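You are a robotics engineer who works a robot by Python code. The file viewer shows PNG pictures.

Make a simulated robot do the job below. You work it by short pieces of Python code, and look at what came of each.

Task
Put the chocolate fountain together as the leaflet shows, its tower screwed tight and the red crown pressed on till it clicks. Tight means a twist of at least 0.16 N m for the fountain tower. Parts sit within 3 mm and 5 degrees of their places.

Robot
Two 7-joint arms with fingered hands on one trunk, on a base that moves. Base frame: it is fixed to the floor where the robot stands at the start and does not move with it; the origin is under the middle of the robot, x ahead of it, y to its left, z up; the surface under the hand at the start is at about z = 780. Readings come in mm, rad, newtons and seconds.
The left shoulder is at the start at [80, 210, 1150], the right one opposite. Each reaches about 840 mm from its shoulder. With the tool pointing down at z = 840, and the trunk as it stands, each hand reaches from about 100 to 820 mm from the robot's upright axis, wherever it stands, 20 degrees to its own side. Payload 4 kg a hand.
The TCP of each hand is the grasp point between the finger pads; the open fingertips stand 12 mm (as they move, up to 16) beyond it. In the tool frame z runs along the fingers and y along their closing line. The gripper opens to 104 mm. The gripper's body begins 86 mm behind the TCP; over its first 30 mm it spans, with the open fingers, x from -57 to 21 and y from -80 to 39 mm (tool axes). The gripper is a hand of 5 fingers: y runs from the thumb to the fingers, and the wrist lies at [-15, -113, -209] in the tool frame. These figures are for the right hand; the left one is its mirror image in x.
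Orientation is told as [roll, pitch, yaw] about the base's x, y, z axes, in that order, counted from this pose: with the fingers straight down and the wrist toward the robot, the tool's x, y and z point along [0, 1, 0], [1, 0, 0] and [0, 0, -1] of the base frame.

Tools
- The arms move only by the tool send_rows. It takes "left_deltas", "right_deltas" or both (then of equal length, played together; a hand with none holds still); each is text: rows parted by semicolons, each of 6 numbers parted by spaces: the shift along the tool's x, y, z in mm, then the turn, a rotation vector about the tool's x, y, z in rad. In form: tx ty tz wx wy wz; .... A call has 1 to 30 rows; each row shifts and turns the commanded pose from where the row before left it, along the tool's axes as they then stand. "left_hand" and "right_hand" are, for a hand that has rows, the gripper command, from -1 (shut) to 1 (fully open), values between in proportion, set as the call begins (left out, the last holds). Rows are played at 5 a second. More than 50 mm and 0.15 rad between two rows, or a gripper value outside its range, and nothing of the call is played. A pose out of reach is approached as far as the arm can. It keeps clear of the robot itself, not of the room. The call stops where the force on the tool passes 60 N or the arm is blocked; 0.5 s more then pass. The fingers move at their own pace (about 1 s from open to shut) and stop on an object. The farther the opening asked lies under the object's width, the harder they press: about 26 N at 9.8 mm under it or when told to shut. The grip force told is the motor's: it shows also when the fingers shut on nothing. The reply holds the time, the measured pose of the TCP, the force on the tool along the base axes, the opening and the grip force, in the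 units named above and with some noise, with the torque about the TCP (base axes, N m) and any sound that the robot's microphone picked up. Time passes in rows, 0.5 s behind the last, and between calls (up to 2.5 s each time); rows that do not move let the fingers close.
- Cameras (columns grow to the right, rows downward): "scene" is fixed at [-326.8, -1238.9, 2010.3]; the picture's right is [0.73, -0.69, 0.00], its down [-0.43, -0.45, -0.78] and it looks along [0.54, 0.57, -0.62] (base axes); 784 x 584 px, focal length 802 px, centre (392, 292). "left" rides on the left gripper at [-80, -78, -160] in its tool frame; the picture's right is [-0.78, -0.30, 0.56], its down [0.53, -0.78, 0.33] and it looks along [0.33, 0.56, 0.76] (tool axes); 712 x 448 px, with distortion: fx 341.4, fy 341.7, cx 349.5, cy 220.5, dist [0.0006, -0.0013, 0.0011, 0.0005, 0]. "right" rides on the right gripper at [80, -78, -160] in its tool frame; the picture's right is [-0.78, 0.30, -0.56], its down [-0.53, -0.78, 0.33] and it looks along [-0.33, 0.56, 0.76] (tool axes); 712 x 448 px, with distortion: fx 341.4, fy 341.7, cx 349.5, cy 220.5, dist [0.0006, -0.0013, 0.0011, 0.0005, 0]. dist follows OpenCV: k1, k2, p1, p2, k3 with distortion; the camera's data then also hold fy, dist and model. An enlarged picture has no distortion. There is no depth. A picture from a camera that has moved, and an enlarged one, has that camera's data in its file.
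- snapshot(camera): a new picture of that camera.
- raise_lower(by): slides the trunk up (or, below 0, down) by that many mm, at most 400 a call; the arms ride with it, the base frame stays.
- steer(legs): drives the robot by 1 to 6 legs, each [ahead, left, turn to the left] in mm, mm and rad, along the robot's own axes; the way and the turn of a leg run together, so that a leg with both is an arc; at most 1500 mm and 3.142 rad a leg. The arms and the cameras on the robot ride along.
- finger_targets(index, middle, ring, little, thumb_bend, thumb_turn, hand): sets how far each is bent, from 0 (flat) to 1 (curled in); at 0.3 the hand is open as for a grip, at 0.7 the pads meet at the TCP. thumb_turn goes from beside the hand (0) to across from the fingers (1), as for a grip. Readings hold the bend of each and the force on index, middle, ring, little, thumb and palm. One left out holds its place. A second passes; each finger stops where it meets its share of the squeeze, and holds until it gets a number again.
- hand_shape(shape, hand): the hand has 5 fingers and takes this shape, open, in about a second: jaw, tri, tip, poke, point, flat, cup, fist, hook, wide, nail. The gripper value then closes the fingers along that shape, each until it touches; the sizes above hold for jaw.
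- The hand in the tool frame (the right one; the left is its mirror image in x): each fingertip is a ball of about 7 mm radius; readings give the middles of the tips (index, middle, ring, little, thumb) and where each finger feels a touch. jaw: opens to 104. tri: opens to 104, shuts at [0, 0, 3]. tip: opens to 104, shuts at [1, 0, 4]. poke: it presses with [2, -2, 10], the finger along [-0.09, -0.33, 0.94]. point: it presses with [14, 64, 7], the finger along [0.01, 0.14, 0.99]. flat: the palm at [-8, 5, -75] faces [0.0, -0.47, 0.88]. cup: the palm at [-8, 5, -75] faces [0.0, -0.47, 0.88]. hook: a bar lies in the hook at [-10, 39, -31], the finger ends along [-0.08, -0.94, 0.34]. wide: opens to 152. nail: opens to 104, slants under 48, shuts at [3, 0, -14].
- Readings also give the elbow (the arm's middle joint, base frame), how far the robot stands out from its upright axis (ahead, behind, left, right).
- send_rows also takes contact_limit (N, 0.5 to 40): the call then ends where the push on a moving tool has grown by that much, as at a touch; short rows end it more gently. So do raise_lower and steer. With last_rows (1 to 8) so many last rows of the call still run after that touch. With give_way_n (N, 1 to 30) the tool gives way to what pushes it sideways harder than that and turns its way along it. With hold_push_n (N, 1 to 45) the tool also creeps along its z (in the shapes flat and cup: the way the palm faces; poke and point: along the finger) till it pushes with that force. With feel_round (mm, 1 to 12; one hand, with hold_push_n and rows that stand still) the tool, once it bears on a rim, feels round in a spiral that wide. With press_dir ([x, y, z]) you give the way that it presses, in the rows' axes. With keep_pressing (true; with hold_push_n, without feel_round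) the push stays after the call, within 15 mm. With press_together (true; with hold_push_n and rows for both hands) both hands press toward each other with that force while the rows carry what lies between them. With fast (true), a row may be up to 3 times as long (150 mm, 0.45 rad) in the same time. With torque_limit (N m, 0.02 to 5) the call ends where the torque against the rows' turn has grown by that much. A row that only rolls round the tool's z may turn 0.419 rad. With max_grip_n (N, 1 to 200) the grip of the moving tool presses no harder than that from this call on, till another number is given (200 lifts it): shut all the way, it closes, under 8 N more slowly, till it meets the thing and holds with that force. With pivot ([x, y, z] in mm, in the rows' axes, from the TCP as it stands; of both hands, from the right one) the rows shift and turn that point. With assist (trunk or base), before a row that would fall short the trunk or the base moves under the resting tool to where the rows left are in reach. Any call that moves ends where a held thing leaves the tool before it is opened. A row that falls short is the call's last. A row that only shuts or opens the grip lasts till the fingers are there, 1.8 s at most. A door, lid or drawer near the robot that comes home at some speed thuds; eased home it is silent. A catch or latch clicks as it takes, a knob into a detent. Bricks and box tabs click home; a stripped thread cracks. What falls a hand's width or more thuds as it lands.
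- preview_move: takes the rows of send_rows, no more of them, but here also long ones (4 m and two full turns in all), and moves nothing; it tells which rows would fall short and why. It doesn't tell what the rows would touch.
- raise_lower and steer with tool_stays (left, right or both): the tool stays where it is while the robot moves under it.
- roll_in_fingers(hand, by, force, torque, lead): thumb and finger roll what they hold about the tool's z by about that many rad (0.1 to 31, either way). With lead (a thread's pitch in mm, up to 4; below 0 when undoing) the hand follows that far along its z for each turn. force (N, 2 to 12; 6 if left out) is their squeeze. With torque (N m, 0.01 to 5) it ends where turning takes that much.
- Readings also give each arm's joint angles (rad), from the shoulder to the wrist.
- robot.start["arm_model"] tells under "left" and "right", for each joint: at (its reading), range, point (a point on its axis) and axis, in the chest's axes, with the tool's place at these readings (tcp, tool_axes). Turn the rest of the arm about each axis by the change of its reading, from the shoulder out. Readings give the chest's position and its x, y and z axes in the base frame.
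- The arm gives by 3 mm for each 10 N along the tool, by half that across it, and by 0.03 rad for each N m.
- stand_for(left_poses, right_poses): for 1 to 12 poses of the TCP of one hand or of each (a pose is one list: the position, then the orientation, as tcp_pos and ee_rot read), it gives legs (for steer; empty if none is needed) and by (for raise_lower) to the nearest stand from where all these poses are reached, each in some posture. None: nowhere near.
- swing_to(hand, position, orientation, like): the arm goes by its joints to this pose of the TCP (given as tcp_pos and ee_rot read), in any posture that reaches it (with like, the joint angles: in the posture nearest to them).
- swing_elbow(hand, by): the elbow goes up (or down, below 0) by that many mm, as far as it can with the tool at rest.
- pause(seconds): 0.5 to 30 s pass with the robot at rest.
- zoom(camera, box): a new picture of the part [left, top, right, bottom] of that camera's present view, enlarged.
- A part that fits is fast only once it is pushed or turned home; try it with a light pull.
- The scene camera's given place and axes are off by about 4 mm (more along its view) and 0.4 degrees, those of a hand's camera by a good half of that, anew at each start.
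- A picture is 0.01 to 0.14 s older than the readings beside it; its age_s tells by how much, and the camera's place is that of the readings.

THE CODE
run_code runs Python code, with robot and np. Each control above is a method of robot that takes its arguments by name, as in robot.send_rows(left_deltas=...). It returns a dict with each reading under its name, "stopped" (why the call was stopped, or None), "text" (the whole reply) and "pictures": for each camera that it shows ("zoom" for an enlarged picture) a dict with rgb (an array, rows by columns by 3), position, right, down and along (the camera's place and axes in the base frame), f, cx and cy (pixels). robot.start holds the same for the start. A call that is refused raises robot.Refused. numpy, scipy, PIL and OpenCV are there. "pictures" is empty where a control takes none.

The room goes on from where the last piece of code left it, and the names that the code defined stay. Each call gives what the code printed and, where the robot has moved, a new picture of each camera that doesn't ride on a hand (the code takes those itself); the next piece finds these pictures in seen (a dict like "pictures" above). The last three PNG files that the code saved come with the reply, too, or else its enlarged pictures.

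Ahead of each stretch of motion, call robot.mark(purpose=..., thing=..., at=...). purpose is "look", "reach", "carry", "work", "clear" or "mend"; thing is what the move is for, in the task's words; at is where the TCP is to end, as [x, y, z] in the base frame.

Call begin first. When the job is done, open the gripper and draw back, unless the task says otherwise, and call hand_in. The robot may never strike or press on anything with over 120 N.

Request:
begin()

```text
The code runs in /workdir/runs/start0.
time_s: 0.0
left_tcp_pos: [567.9, 197.9, 1122.3]
left_ee_rot: [-0.001, 0.002, 0.001]
left_contact_force: [-0.3, -0.2, 0.3]
left_wrist_torque: [-0.03, 0.03, -0.03]
left_grip_width: 103.6
left_grasp_force: 0.0
left_shape: jaw
left_bend: [0.3, 0.3, 0.3, 0.3, 0.3, 0.97]
left_finger forces: [0.0, 0.1, 0.0, 0.1, 0.1, 0.0]
left_fingertips: [[-6.3, 58.0, 2.6], [11.6, 59.1, 4.0], [28.3, 61.1, -0.1], [42.8, 56.8, -19.9], [0.6, -58.6, 1.9]]
left_joint angles: [0.375, 1.374, -0.49, 1.491, 0.604, -2.016, 0.391]
left_elbow: [346.1, 325.5, 1073.2]
right_tcp_pos: [464.8, -240.9, 1074.5]
right_ee_rot: [0.0, 0.002, 0.0]
right_contact_force: [-0.4, 0.9, 0.2]
right_wrist_torque: [0.02, -0.02, -0.02]
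right_grip_width: 103.4
right_grasp_force: 0.1
right_shape: jaw
right_bend: [0.3, 0.3, 0.3, 0.3, 0.3, 0.97]
right_finger forces: [0.0, 0.0, 0.0, 0.1, 0.1, 0.0]
right_fingertips: [[5.7, 58.3, 3.5], [-11.4, 59.2, 4.0], [-27.9, 58.9, 0.8], [-43.5, 56.8, -18.7], [-0.9, -59.8, 3.1]]
right_joint angles: [0.81, 1.281, -0.7, 1.951, 0.981, -2.014, 0.618]
right_elbow: [265.2, -424.9, 1047.8]
trunk travel left (down, up): [-525.0, 315.0]
robot x, y, heading: [-2.3, -1.5, 0.003]
stands out: [644.0, 270.0, 395.0, 501.0]
chest position: [3.5, -0.6, 1150.1]
chest axes: [[1.0, 0.0, -0.0029], [0.0, 1.0, 0.0003], [0.0029, -0.0003, 1.0]]
at 0 s; pictures: scene
```

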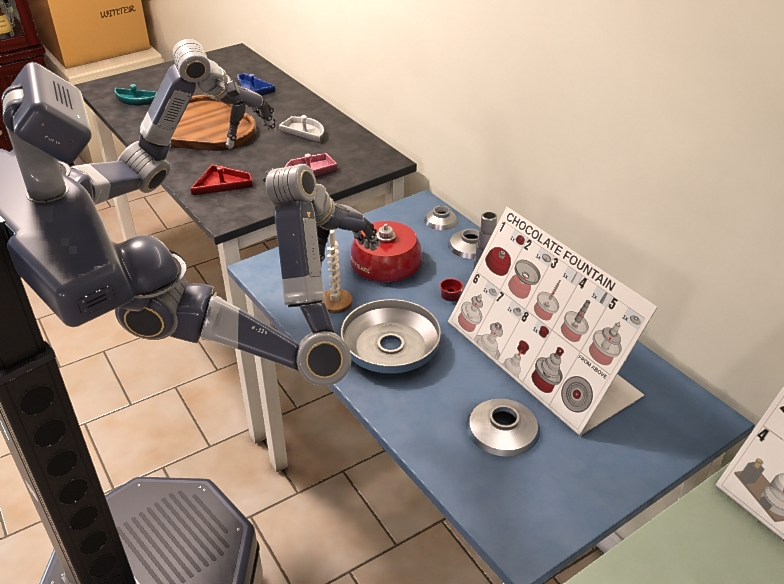

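```python
from PIL import Image
import cv2, json
def save(p,name,scale=1):
    im=Image.fromarray(p['rgb'])
    if scale!=1: im=im.resize((int(im.width*scale),int(im.height*scale)),Image.LANCZOS)
    im.save(name)
r=robot.zoom(camera='scene',box=[440,195,670,445]); Z1=r['pictures']['zoom']; save(Z1,'z1.png')
print({k:(v if k!='rgb' else v.shape) for k,v in Z1.items()})
r=robot.zoom(camera='scene',box=[300,185,520,385]); Z2=r['pictures']['zoom']; save(Z2,'z2.png')
r=robot.snapshot(camera='right'); R0=r['pictures']['right']; save(R0,'r0.png',1.5)
print(r['text'])
print(robot.start.keys())
print(robot.start['arm_model'])
```

```text
{'position': array([ -326.8, -1238.9,  2010.3]), 'right': array([ 0.7272, -0.6865,  0.    ]), 'down': array([-0.4285, -0.4539, -0.7813]), 'along': array([ 0.5363,  0.5681, -0.6242]), 'f': 1874.1, 'cx': 11.2, 'cy': 226.6, 'age_s': 0.048, 'rgb': (584, 784, 3)}
taken
dict_keys(['stopped', 'text', 'time_s', 'left_tcp_pos', 'left_ee_rot', 'left_contact_force', 'left_wrist_torque', 'left_grip_width', 'left_grasp_force', 'left_shape', 'left_bend', 'left_finger forces', 'left_fingertips', 'left_joint angles', 'left_elbow', 'right_tcp_pos', 'right_ee_rot', 'right_contact_force', 'right_wrist_torque', 'right_grip_width', 'right_grasp_force', 'right_shape', 'right_bend', 'right_finger forces', 'right_fingertips', 'right_joint angles', 'right_elbow', 'trunk travel left (down, up)', 'robot x, y, heading', 'stands out', 'chest position', 'chest axes', 'pictures', 'arm_model'])
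{'left': {'at': [0.37594, 1.37445, -0.49009, 1.48999, 0.60319, -2.01603, 0.3913], 'range': [[-1.8675, 1.8675], [-1.15192, 2.16421], [-2.56563, 2.56563], [0.03491, 2.56563], [-2.86234, 2.86234], [-2.00713, 2.00713], [-3.00197, 3.00197]], 'point': [[76.4, 210.4, 70.3], [76.6, 210.3, 0.3], [158.8, 242.8, -17.1], [343.9, 325.9, -74.8], [364.9, 285.0, 11.8], [447.1, 214.9, 184.8], [489.5, 214.9, 129.1]], 'axis': [[-0.0029, 0.0003, 1.0], [0.3672, -0.9302, 0.0014], [-0.9128, -0.3601, 0.1925], [0.2399, -0.8545, -0.4607], [-0.4031, 0.344, -0.8481], [-0.3035, -0.9245, -0.2308], [-0.6056, 0.0001, 0.7958]], 'slides': [False, False, False, False, False, False, False], 'tcp': [561.6, 199.8, -23.9], 'tool_axes': [[-0.0001, 1.0, -0.0002], [1.0, 0.0001, 0.0048], [0.0048, -0.0002, -1.0]]}, 'right': {'at': [0.80948, 1.2816, -0.69988, 1.95041, 0.98, -2.01481, 0.61837], 'range': [[-1.8675, 1.8675], [-1.15192, 2.16421], [-2.56563, 2.56563], [0.03491, 2.56563], [-2.86234, 2.86234], [-2.00713, 2.00713], [-3.00197, 3.00197]], 'point': [[76.4, -209.6, 70.4], [76.6, -209.7, 0.4], [136.2, -272.1, -25.1], [262.9, -423.6, -99.2], [277.3, -362.6, -23.8], [343.7, -255.8, 136.8], [386.1, -255.8, 81.1]], 'axis': [[0.0029, -0.0003, -1.0], [-0.724, -0.6898, -0.0019], [0.662, -0.694, -0.283], [-0.4289, -0.6605, 0.6163], [0.3255, 0.5234, 0.7875], [0.4609, -0.815, 0.3512], [0.6058, -0.0003, -0.7956]], 'slides': [False, False, False, False, False, False, False], 'tcp': [458.2, -240.8, -71.8], 'tool_axes': [[0.0004, 1.0, 0.0], [1.0, -0.0004, 0.005], [0.005, 0.0, -1.0]]}}
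at 0 s; pictures: z1.png, z2.png, r0.png
```

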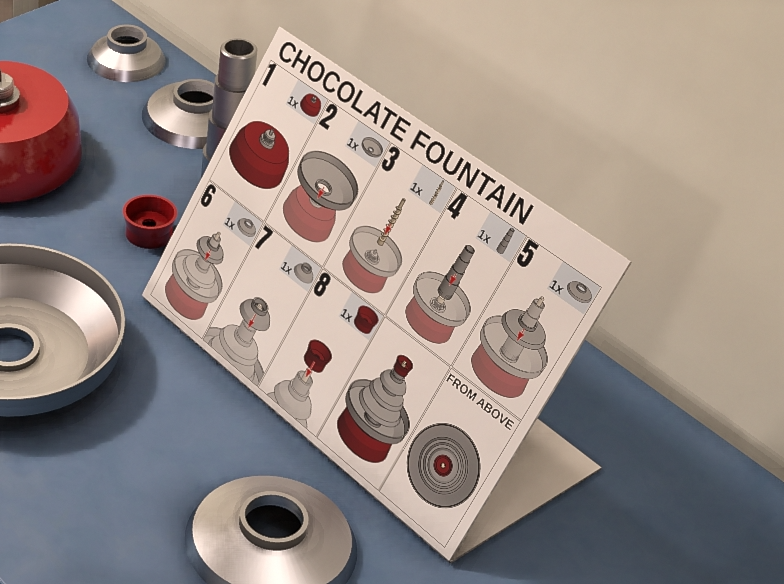

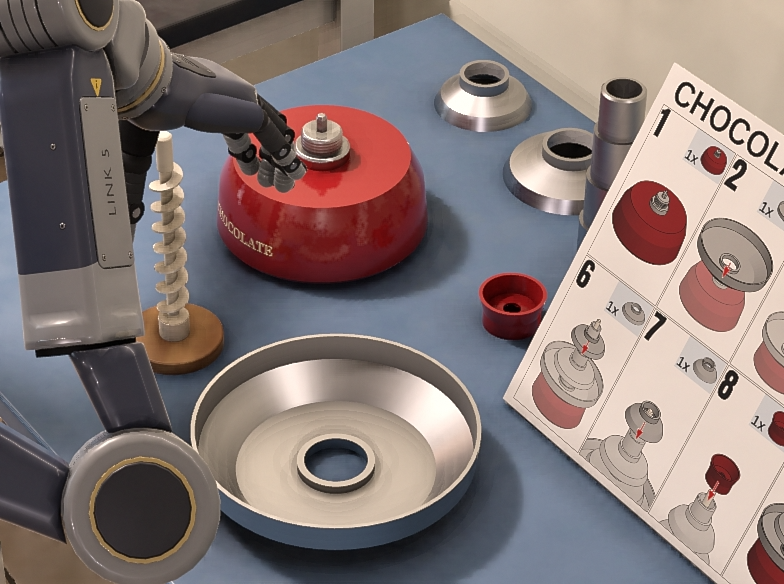

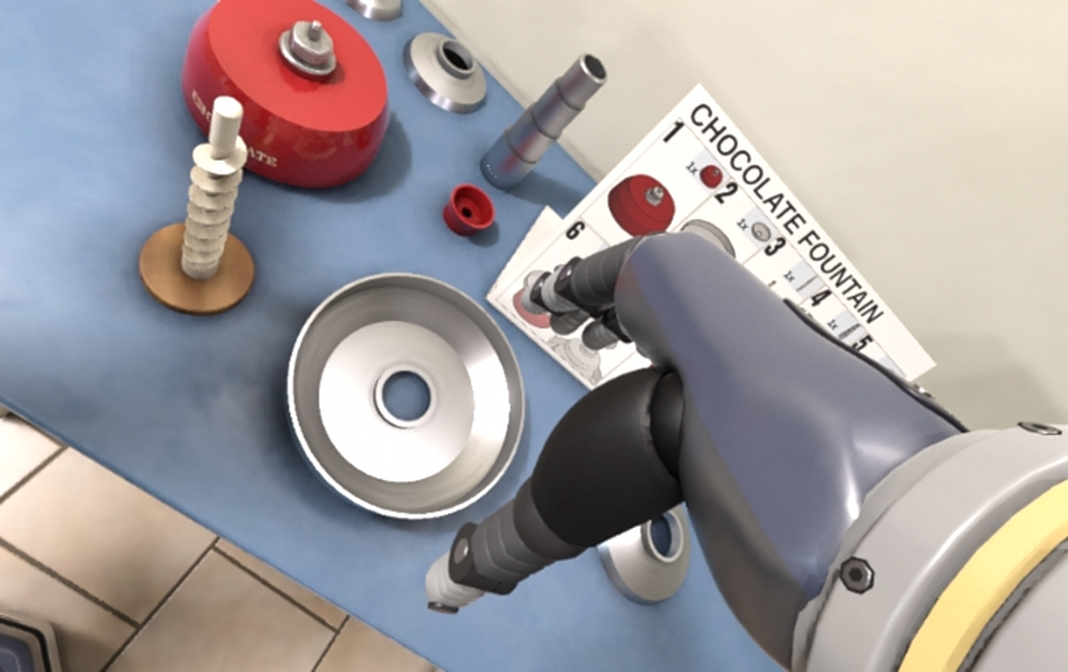

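```python
r=robot.zoom(camera='scene',box=[470,210,590,320]); save(r['pictures']['zoom'],'z1.png')
r=robot.zoom(camera='scene',box=[540,260,660,380]); save(r['pictures']['zoom'],'z2.png')
r=robot.zoom(camera='scene',box=[450,280,620,425]); save(r['pictures']['zoom'],'z3.png')
```

```text
at 0 s; pictures: z1.png, z2.png, z3.png
```

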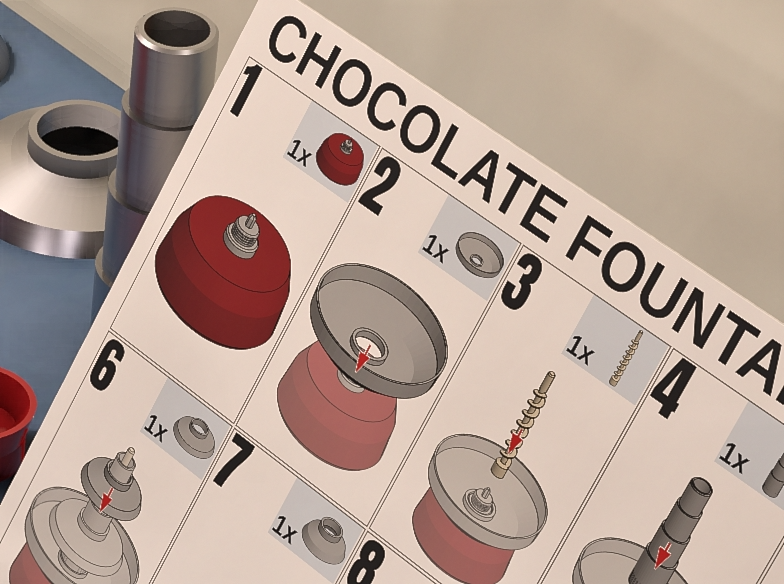

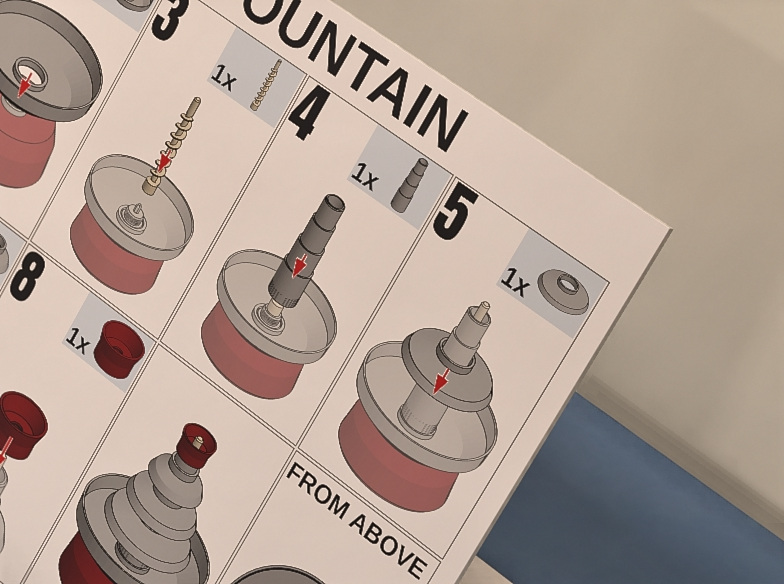

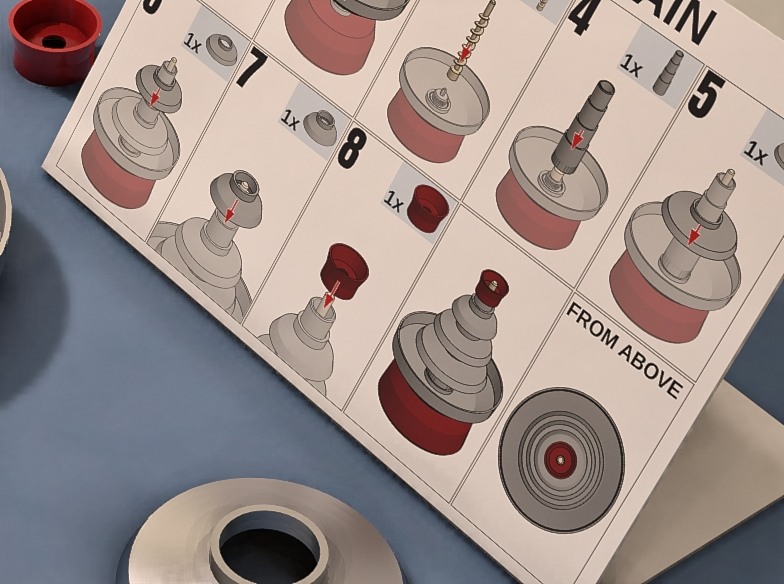

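```python
r=robot.snapshot(camera='left'); L0=r['pictures']['left']; save(L0,'l0.png',1.5)
r=robot.zoom(camera='right',box=[100,0,280,130]); RZ1=r['pictures']['zoom']; save(RZ1,'z2.png')
r=robot.zoom(camera='right',box=[250,10,430,170]); RZ2=r['pictures']['zoom']; save(RZ2,'z3.png')
for p in (L0,R0,RZ1): print({k:(v if k!='rgb' else v.shape) for k,v in p.items()})
```

```text
{'position': array([ 489. ,  118. , 1282.3]), 'right': array([-0.2964, -0.7756, -0.5572]), 'down': array([-0.7768,  0.5353, -0.3318]), 'along': array([ 0.5556,  0.3345, -0.7612]), 'f': 341.4, 'cx': 349.5, 'cy': 220.5, 'fy': 341.7, 'dist': array([ 0.0006, -0.0013,  0.0011,  0.0005,  0.    ]), 'model': 'radial', 'age_s': 0.04, 'rgb': (448, 712, 3)}
{'position': array([ 386.5, -160.4, 1235.1]), 'right': array([ 0.2958, -0.7766,  0.5562]), 'down': array([-0.7775, -0.534 , -0.3322]), 'along': array([ 0.555 , -0.3342, -0.7617]), 'f': 341.4, 'cx': 349.5, 'cy': 220.5, 'fy': 341.7, 'dist': array([ 0.0006, -0.0013,  0.0011,  0.0005,  0.    ]), 'model': 'radial', 'age_s': 0.043, 'rgb': (448, 712, 3)}
{'position': array([ 386.5, -160.4, 1235.1]), 'right': array([ 0.2958, -0.7766,  0.5562]), 'down': array([-0.7775, -0.534 , -0.3322]), 'along': array([ 0.555 , -0.3342, -0.7617]), 'f': 1171.9, 'cx': 905.0, 'cy': 759.6, 'age_s': 0.043, 'rgb': (449, 712, 3)}
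at 0 s; pictures: l0.png, z2.png, z3.png
```

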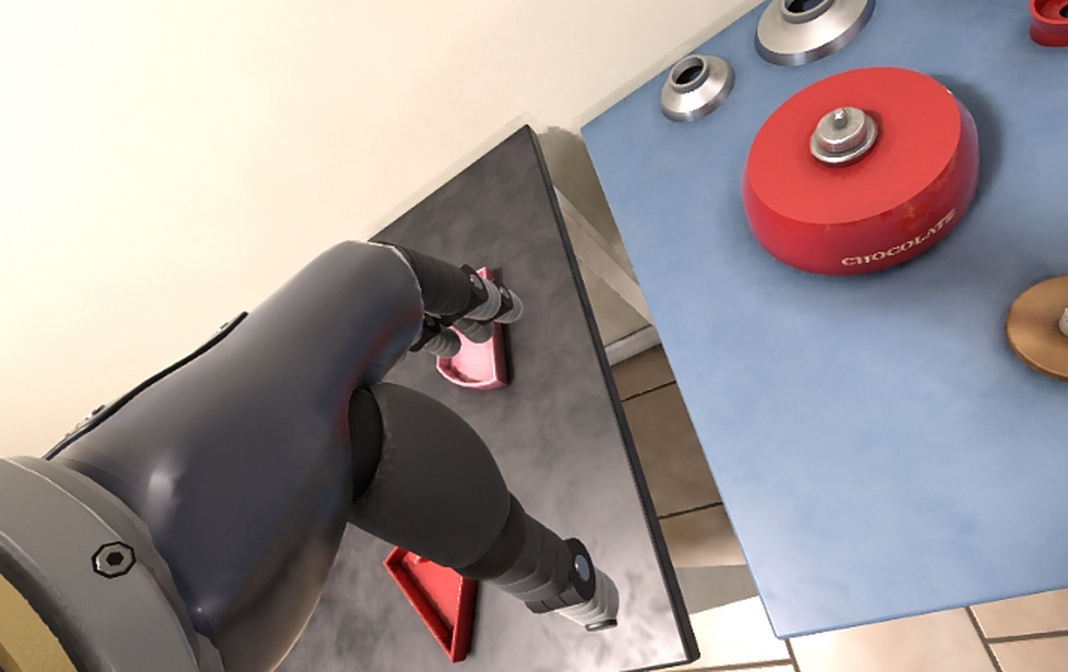

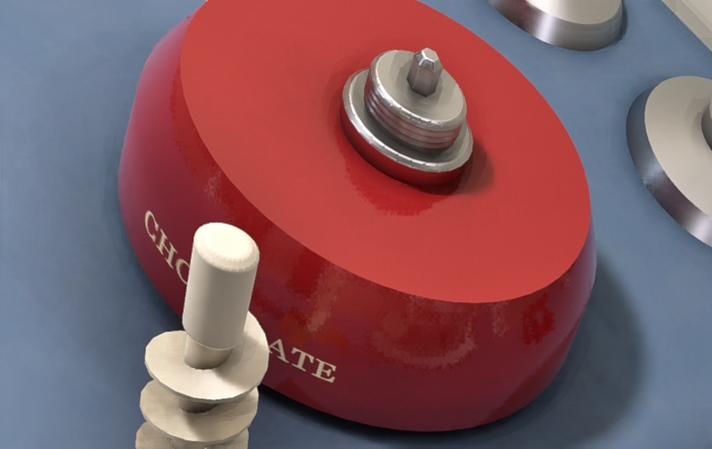

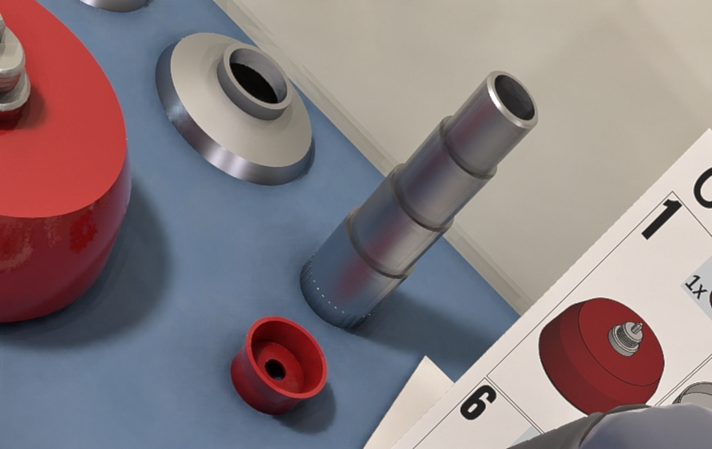

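```python
def zoom(cam,box):
    return robot.zoom(camera=cam,box=list(box))['pictures']['zoom']
def proj(p,P):
    P=np.atleast_2d(np.array(P,float)); d=P-p['position']
    # orthonormalise
    R=camR(p); c=d@R.T
    x=c[:,0]/c[:,2]; y=c[:,1]/c[:,2]
    if 'dist' in p:
        k1,k2,p1,p2,k3=p['dist']; r2=x*x+y*y; k=1+k1*r2+k2*r2*r2+k3*r2**3
        x,y=x*k+2*p1*x*y+p2*(r2+2*x*x), y*k+p1*(r2+2*y*y)+2*p2*x*y
    return np.c_[p['f']*x+p['cx'],p.get('fy',p['f'])*y+p['cy']]
def camR(p):
    R=np.array([p['right'],p['down'],p['along']],float); U,S,Vt=np.linalg.svd(R); return U@Vt
def ray(p,u,v):
    x=(u-p['cx'])/p['f']; y=(v-p['cy'])/p.get('fy',p['f'])
    if 'dist' in p:
        q=cv2.undistortPoints(np.array([[[x,y]]],float),np.eye(3),np.array(p['dist'],float))[0,0]; x,y=q
    d=camR(p).T@np.array([x,y,1.]); return np.array(p['position'],float),d/np.linalg.norm(d)
def onz(p,u,v,z):
    o,d=ray(p,u,v); return o+d*(z-o[2])/d[2]
def tri(obs):
    A=np.zeros((3,3));b=np.zeros(3);rs=[]
    for p,u,v in obs:
        o,d=ray(p,u,v);M=np.eye(3)-np.outer(d,d);A+=M;b+=M@o;rs.append((o,M))
    X=np.linalg.solve(A,b); return X,[round(float(np.linalg.norm(M@(X-o))),1) for o,M in rs]
def grid(p,name,step=50,scale=1.5,pts=None):
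    im=cv2.resize(p['rgb'],None,fx=scale,fy=scale,interpolation=cv2.INTER_CUBIC).copy()
    H,W=p['rgb'].shape[:2]
    if step:
      for x in range(0,W,step):
        cv2.line(im,(int(x*scale),0),(int(x*scale),8),(0,255,0),1); cv2.putText(im,str(x),(int(x*scale)+2,18),0,0.4,(0,255,0),1)
        for y in range(0,H,step): cv2.circle(im,(int(x*scale),int(y*scale)),1,(0,255,0),-1)
      for y in range(0,H,step):
        cv2.putText(im,str(y),(2,int(y*scale)+4),0,0.4,(0,255,0),1)
    if pts is not None:
        for P in pts:
            for u,v in proj(p,P):
                if abs(u)<5000 and abs(v)<5000: cv2.circle(im,(int(round((u+.5)*scale-.5)),int(round((v+.5)*scale-.5))),1,(255,0,255),-1)
    Image.fromarray(im).save(name)
def circ(c,r,n=48):
    t=np.linspace(0,2*np.pi,n,endpoint=False); return np.c_[c[0]+r*np.cos(t),c[1]+r*np.sin(t),np.full(n,c[2])]
S_base=zoom('scene',[340,205,440,290]); R_base=zoom('right',[160,0,260,70]); L_base=zoom('left',[510,55,615,125])
grid(S_base,'a.png');grid(R_base,'b.png');grid(L_base,'c.png')
```

```text
at 0 s; pictures: a.png, b.png, c.png
```

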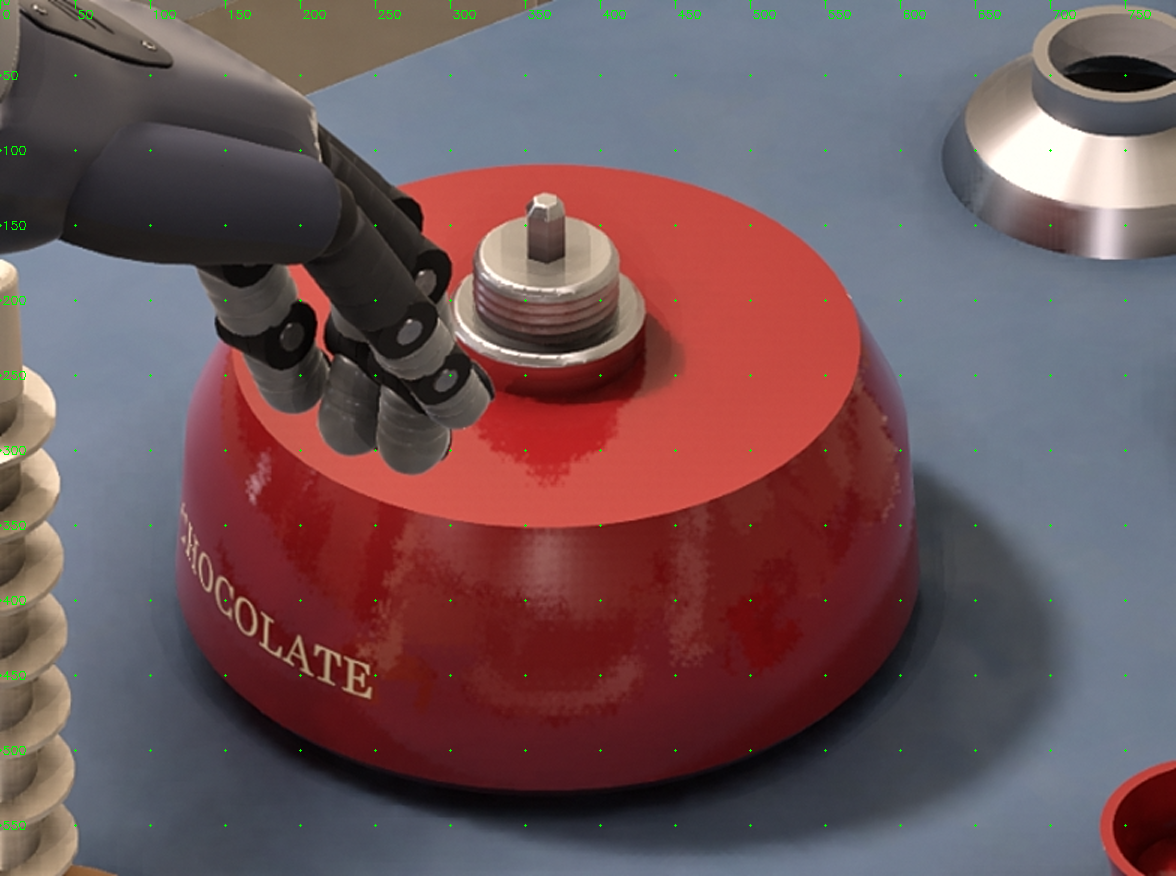

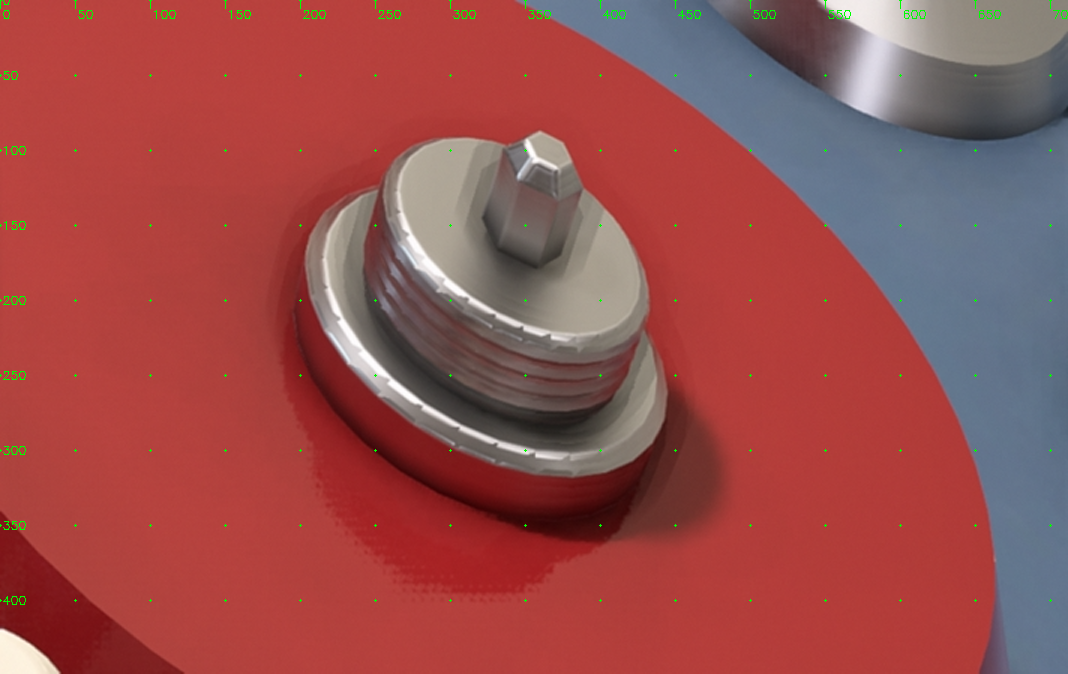

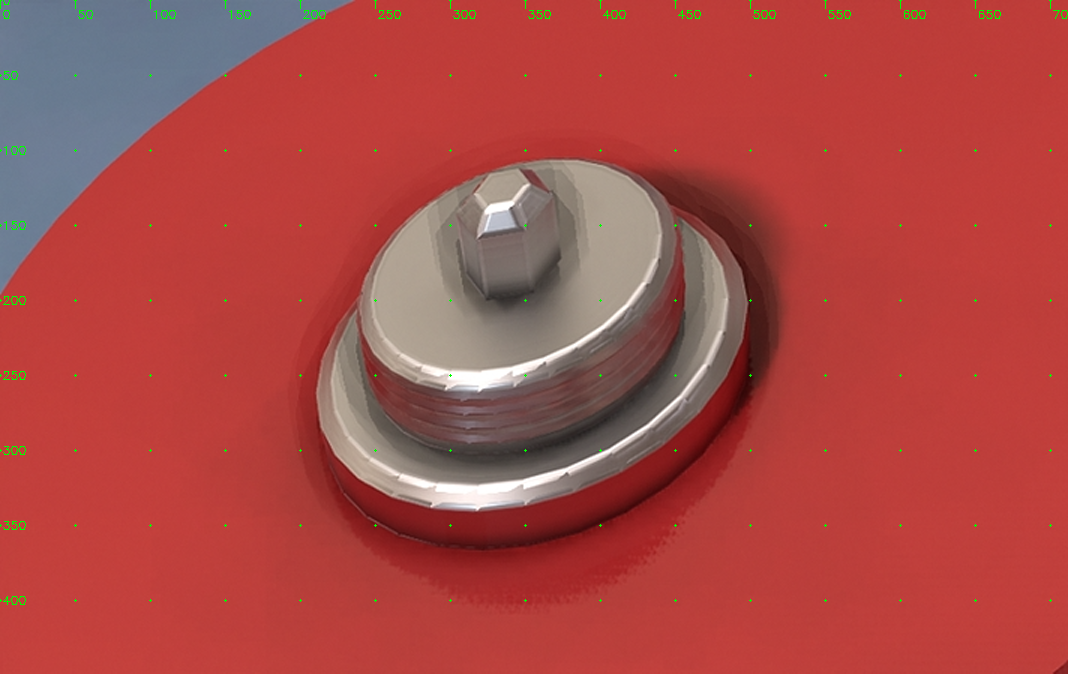

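```python
X,e=tri([(S_base,364,133),(R_base,361,101),(L_base,339,124)]);print(X,e)
X,e=tri([(R_base,361,101),(L_base,339,124)]);print(X,e, proj(S_base,X))
S_aug=zoom('scene',[295,222,385,318]); R_aug=zoom('right',[70,55,220,215]); S_bowl=zoom('scene',[330,290,450,385]); R_bowl=zoom('right',[180,170,360,355])
grid(S_aug,'a.png');grid(R_aug,'b.png');grid(S_bowl,'c.png')
```

```text
[779.2709705  -31.81484867 900.44108137] [14.8, 6.8, 8.2]
[771.06554479 -30.97784299 898.40870104] [0.4, 0.4] [[319.29665034 177.7849184 ]]
at 0 s; pictures: a.png, b.png, c.png
```

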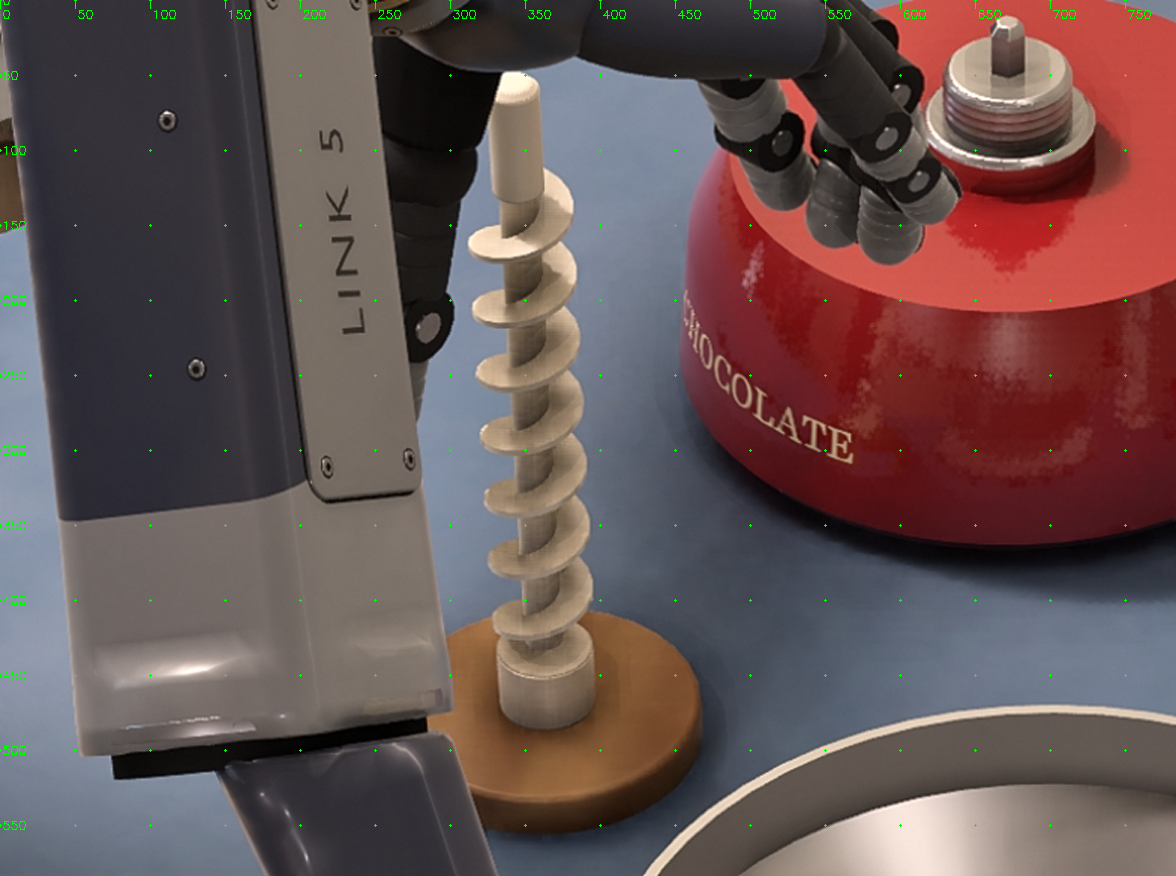

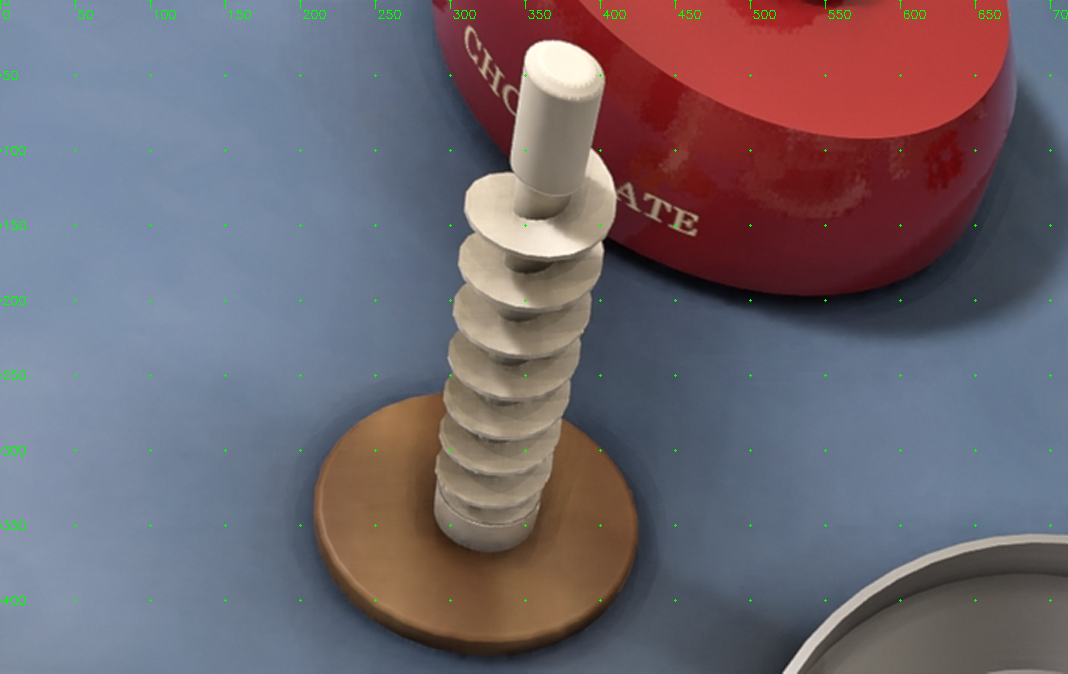

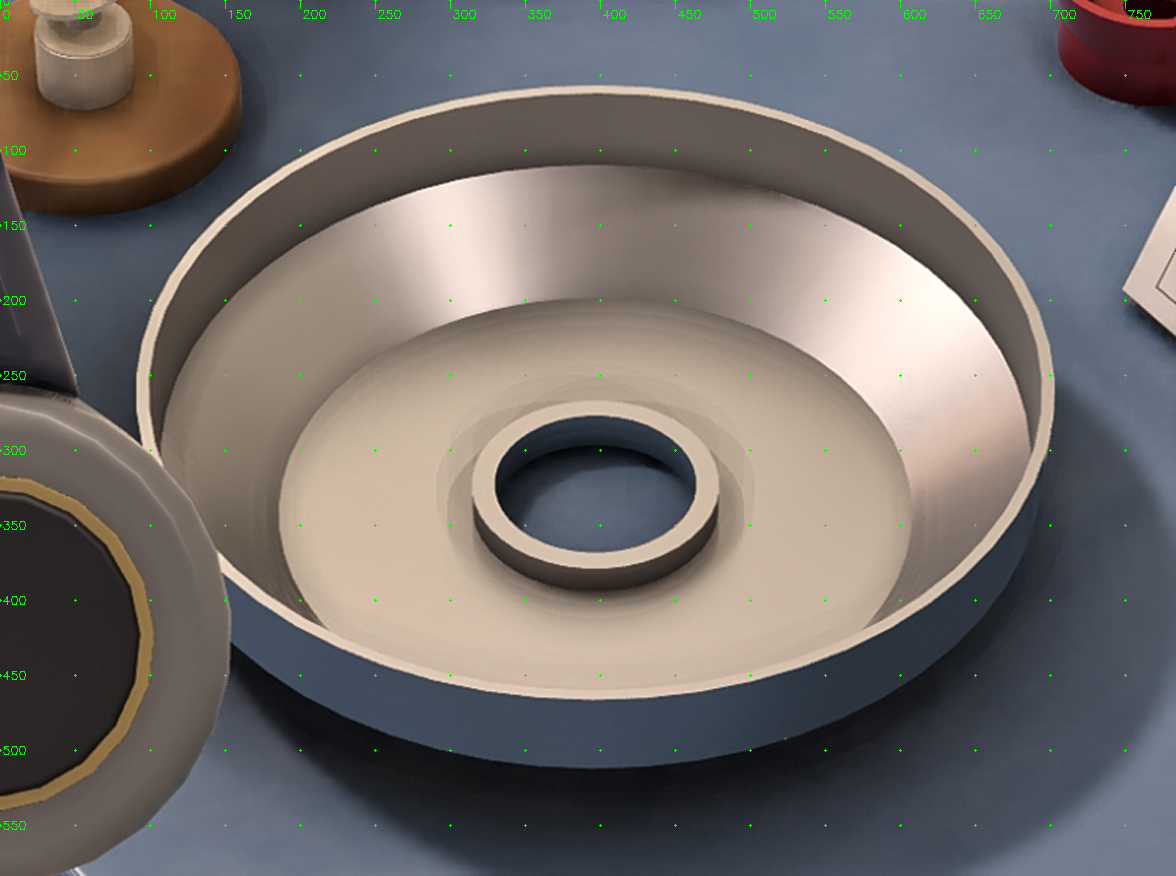

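```python
S_far=zoom('scene',[415,195,520,275]); R_tow=zoom('right',[285,25,425,165]); L_tier=zoom('left',[425,0,600,100]); 
S_big=zoom('scene',[455,385,555,465]); S_crown=zoom('scene',[420,265,490,315]); R_tier=zoom('right',[220,0,340,85]); R_crown=zoom('right',[275,110,355,170]); L_crown=zoom('left',[650,0,712,45]); R_big=zoom('right',[370,320,500,420])
grid(S_far,'a.png');grid(R_tow,'b.png');grid(L_tier,'c.png')
```

```text
at 0 s; pictures: a.png, b.png, c.png
```

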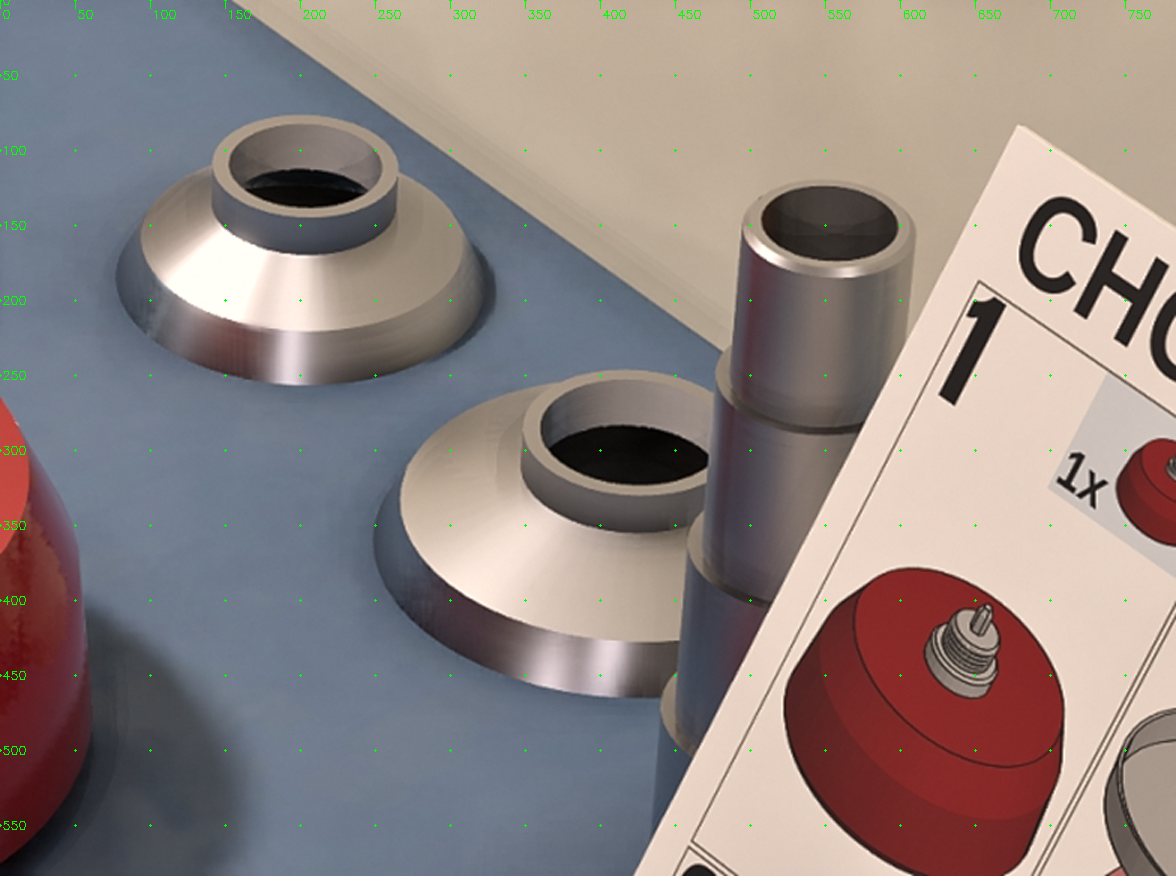

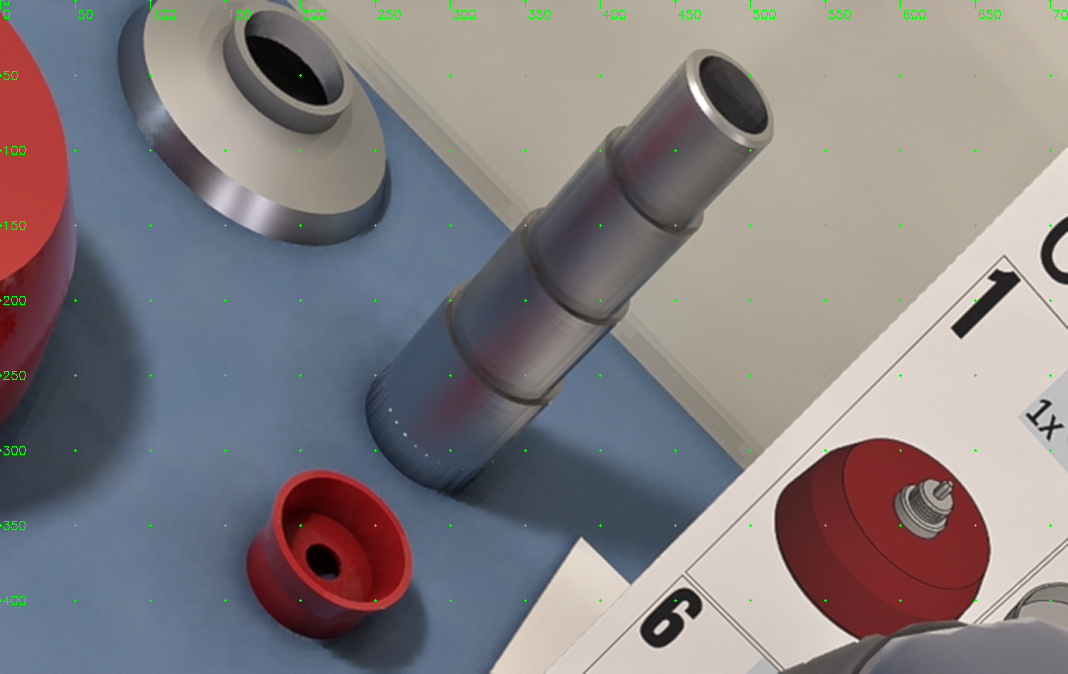

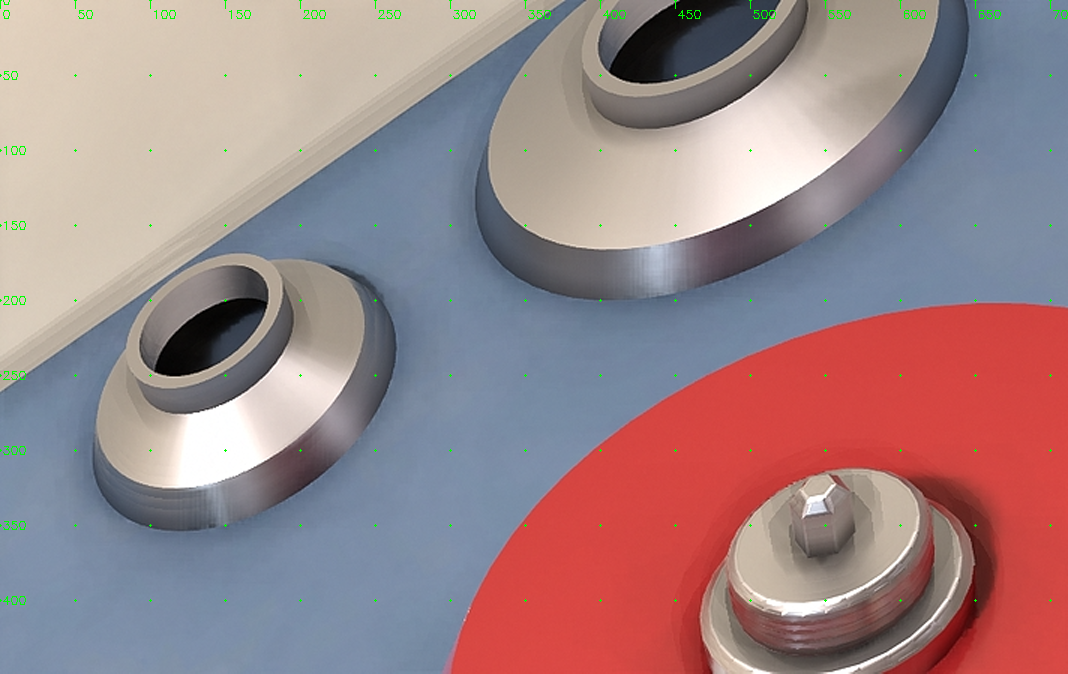

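```python
grid(S_big,'a.png');grid(S_crown,'b.png');grid(R_bowl,'c.png')
```

```text
at 0 s; pictures: a.png, b.png, c.png
```

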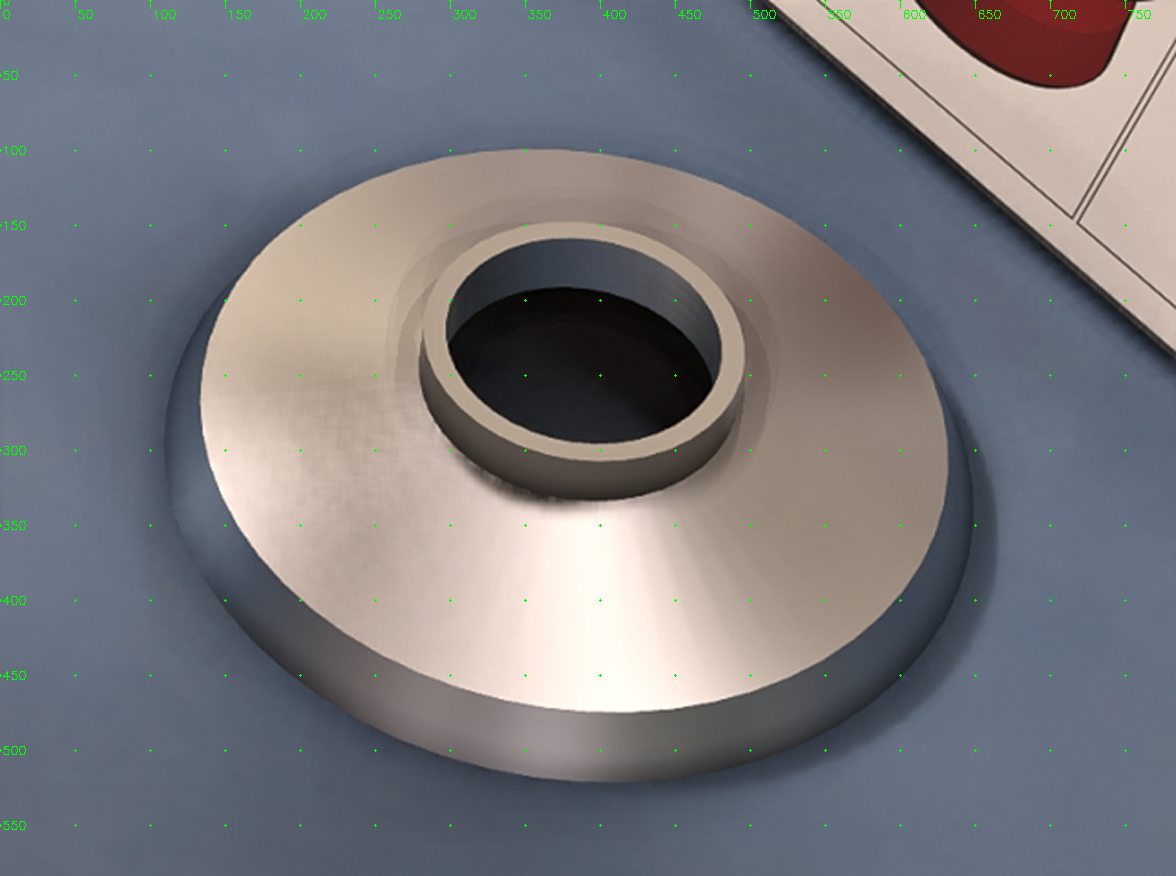

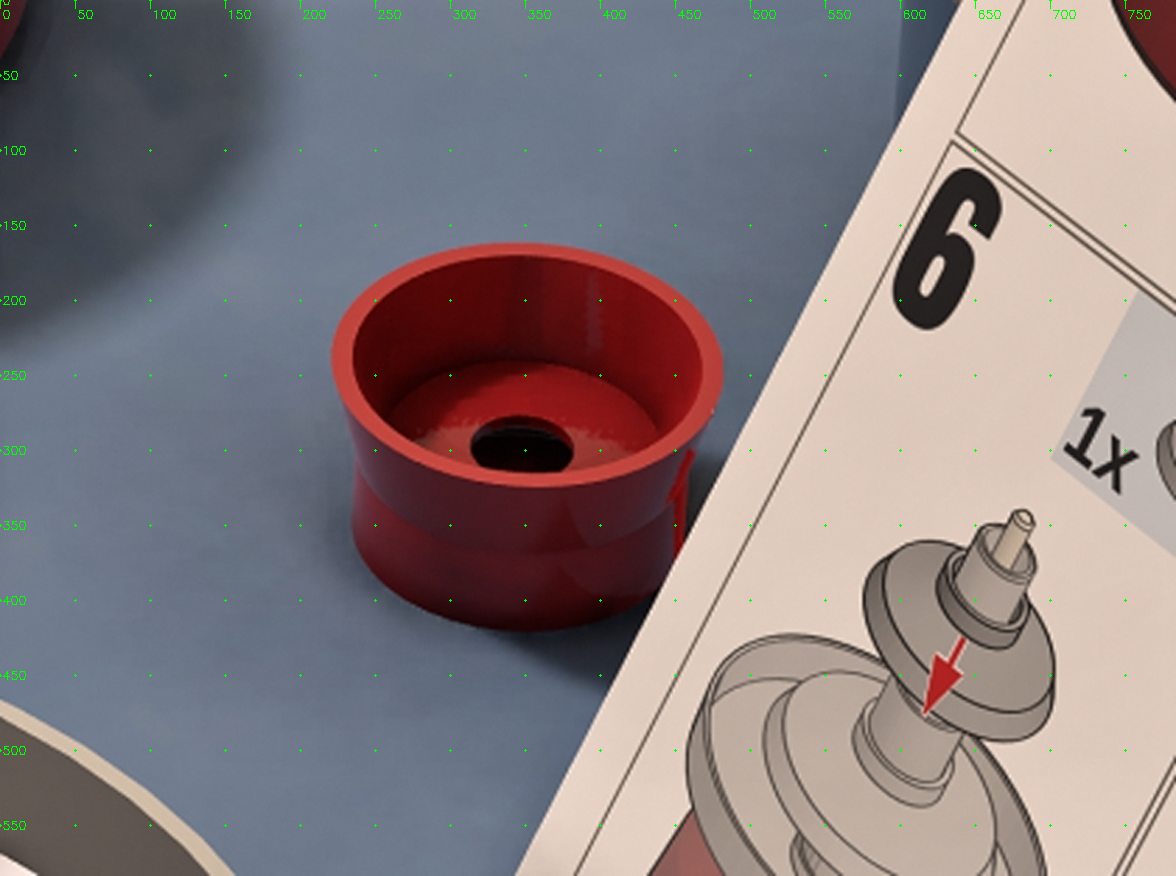

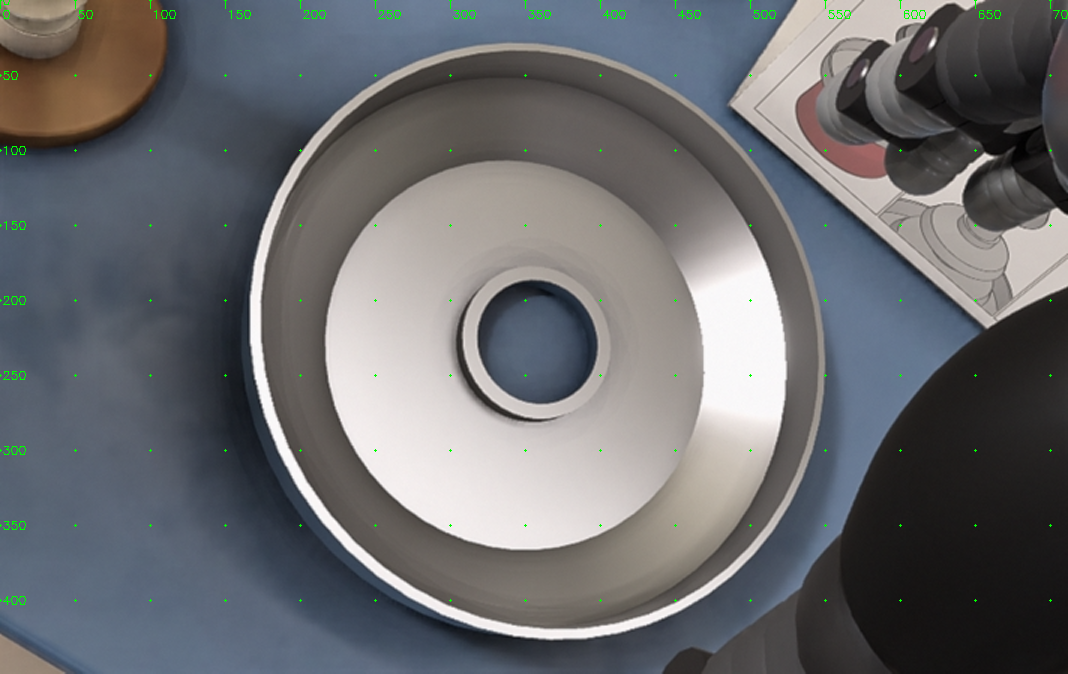

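```python
grid(R_tier,'a.png');grid(R_crown,'b.png');grid(R_big,'c.png')
```

```text
at 0 s; pictures: a.png, b.png, c.png
```

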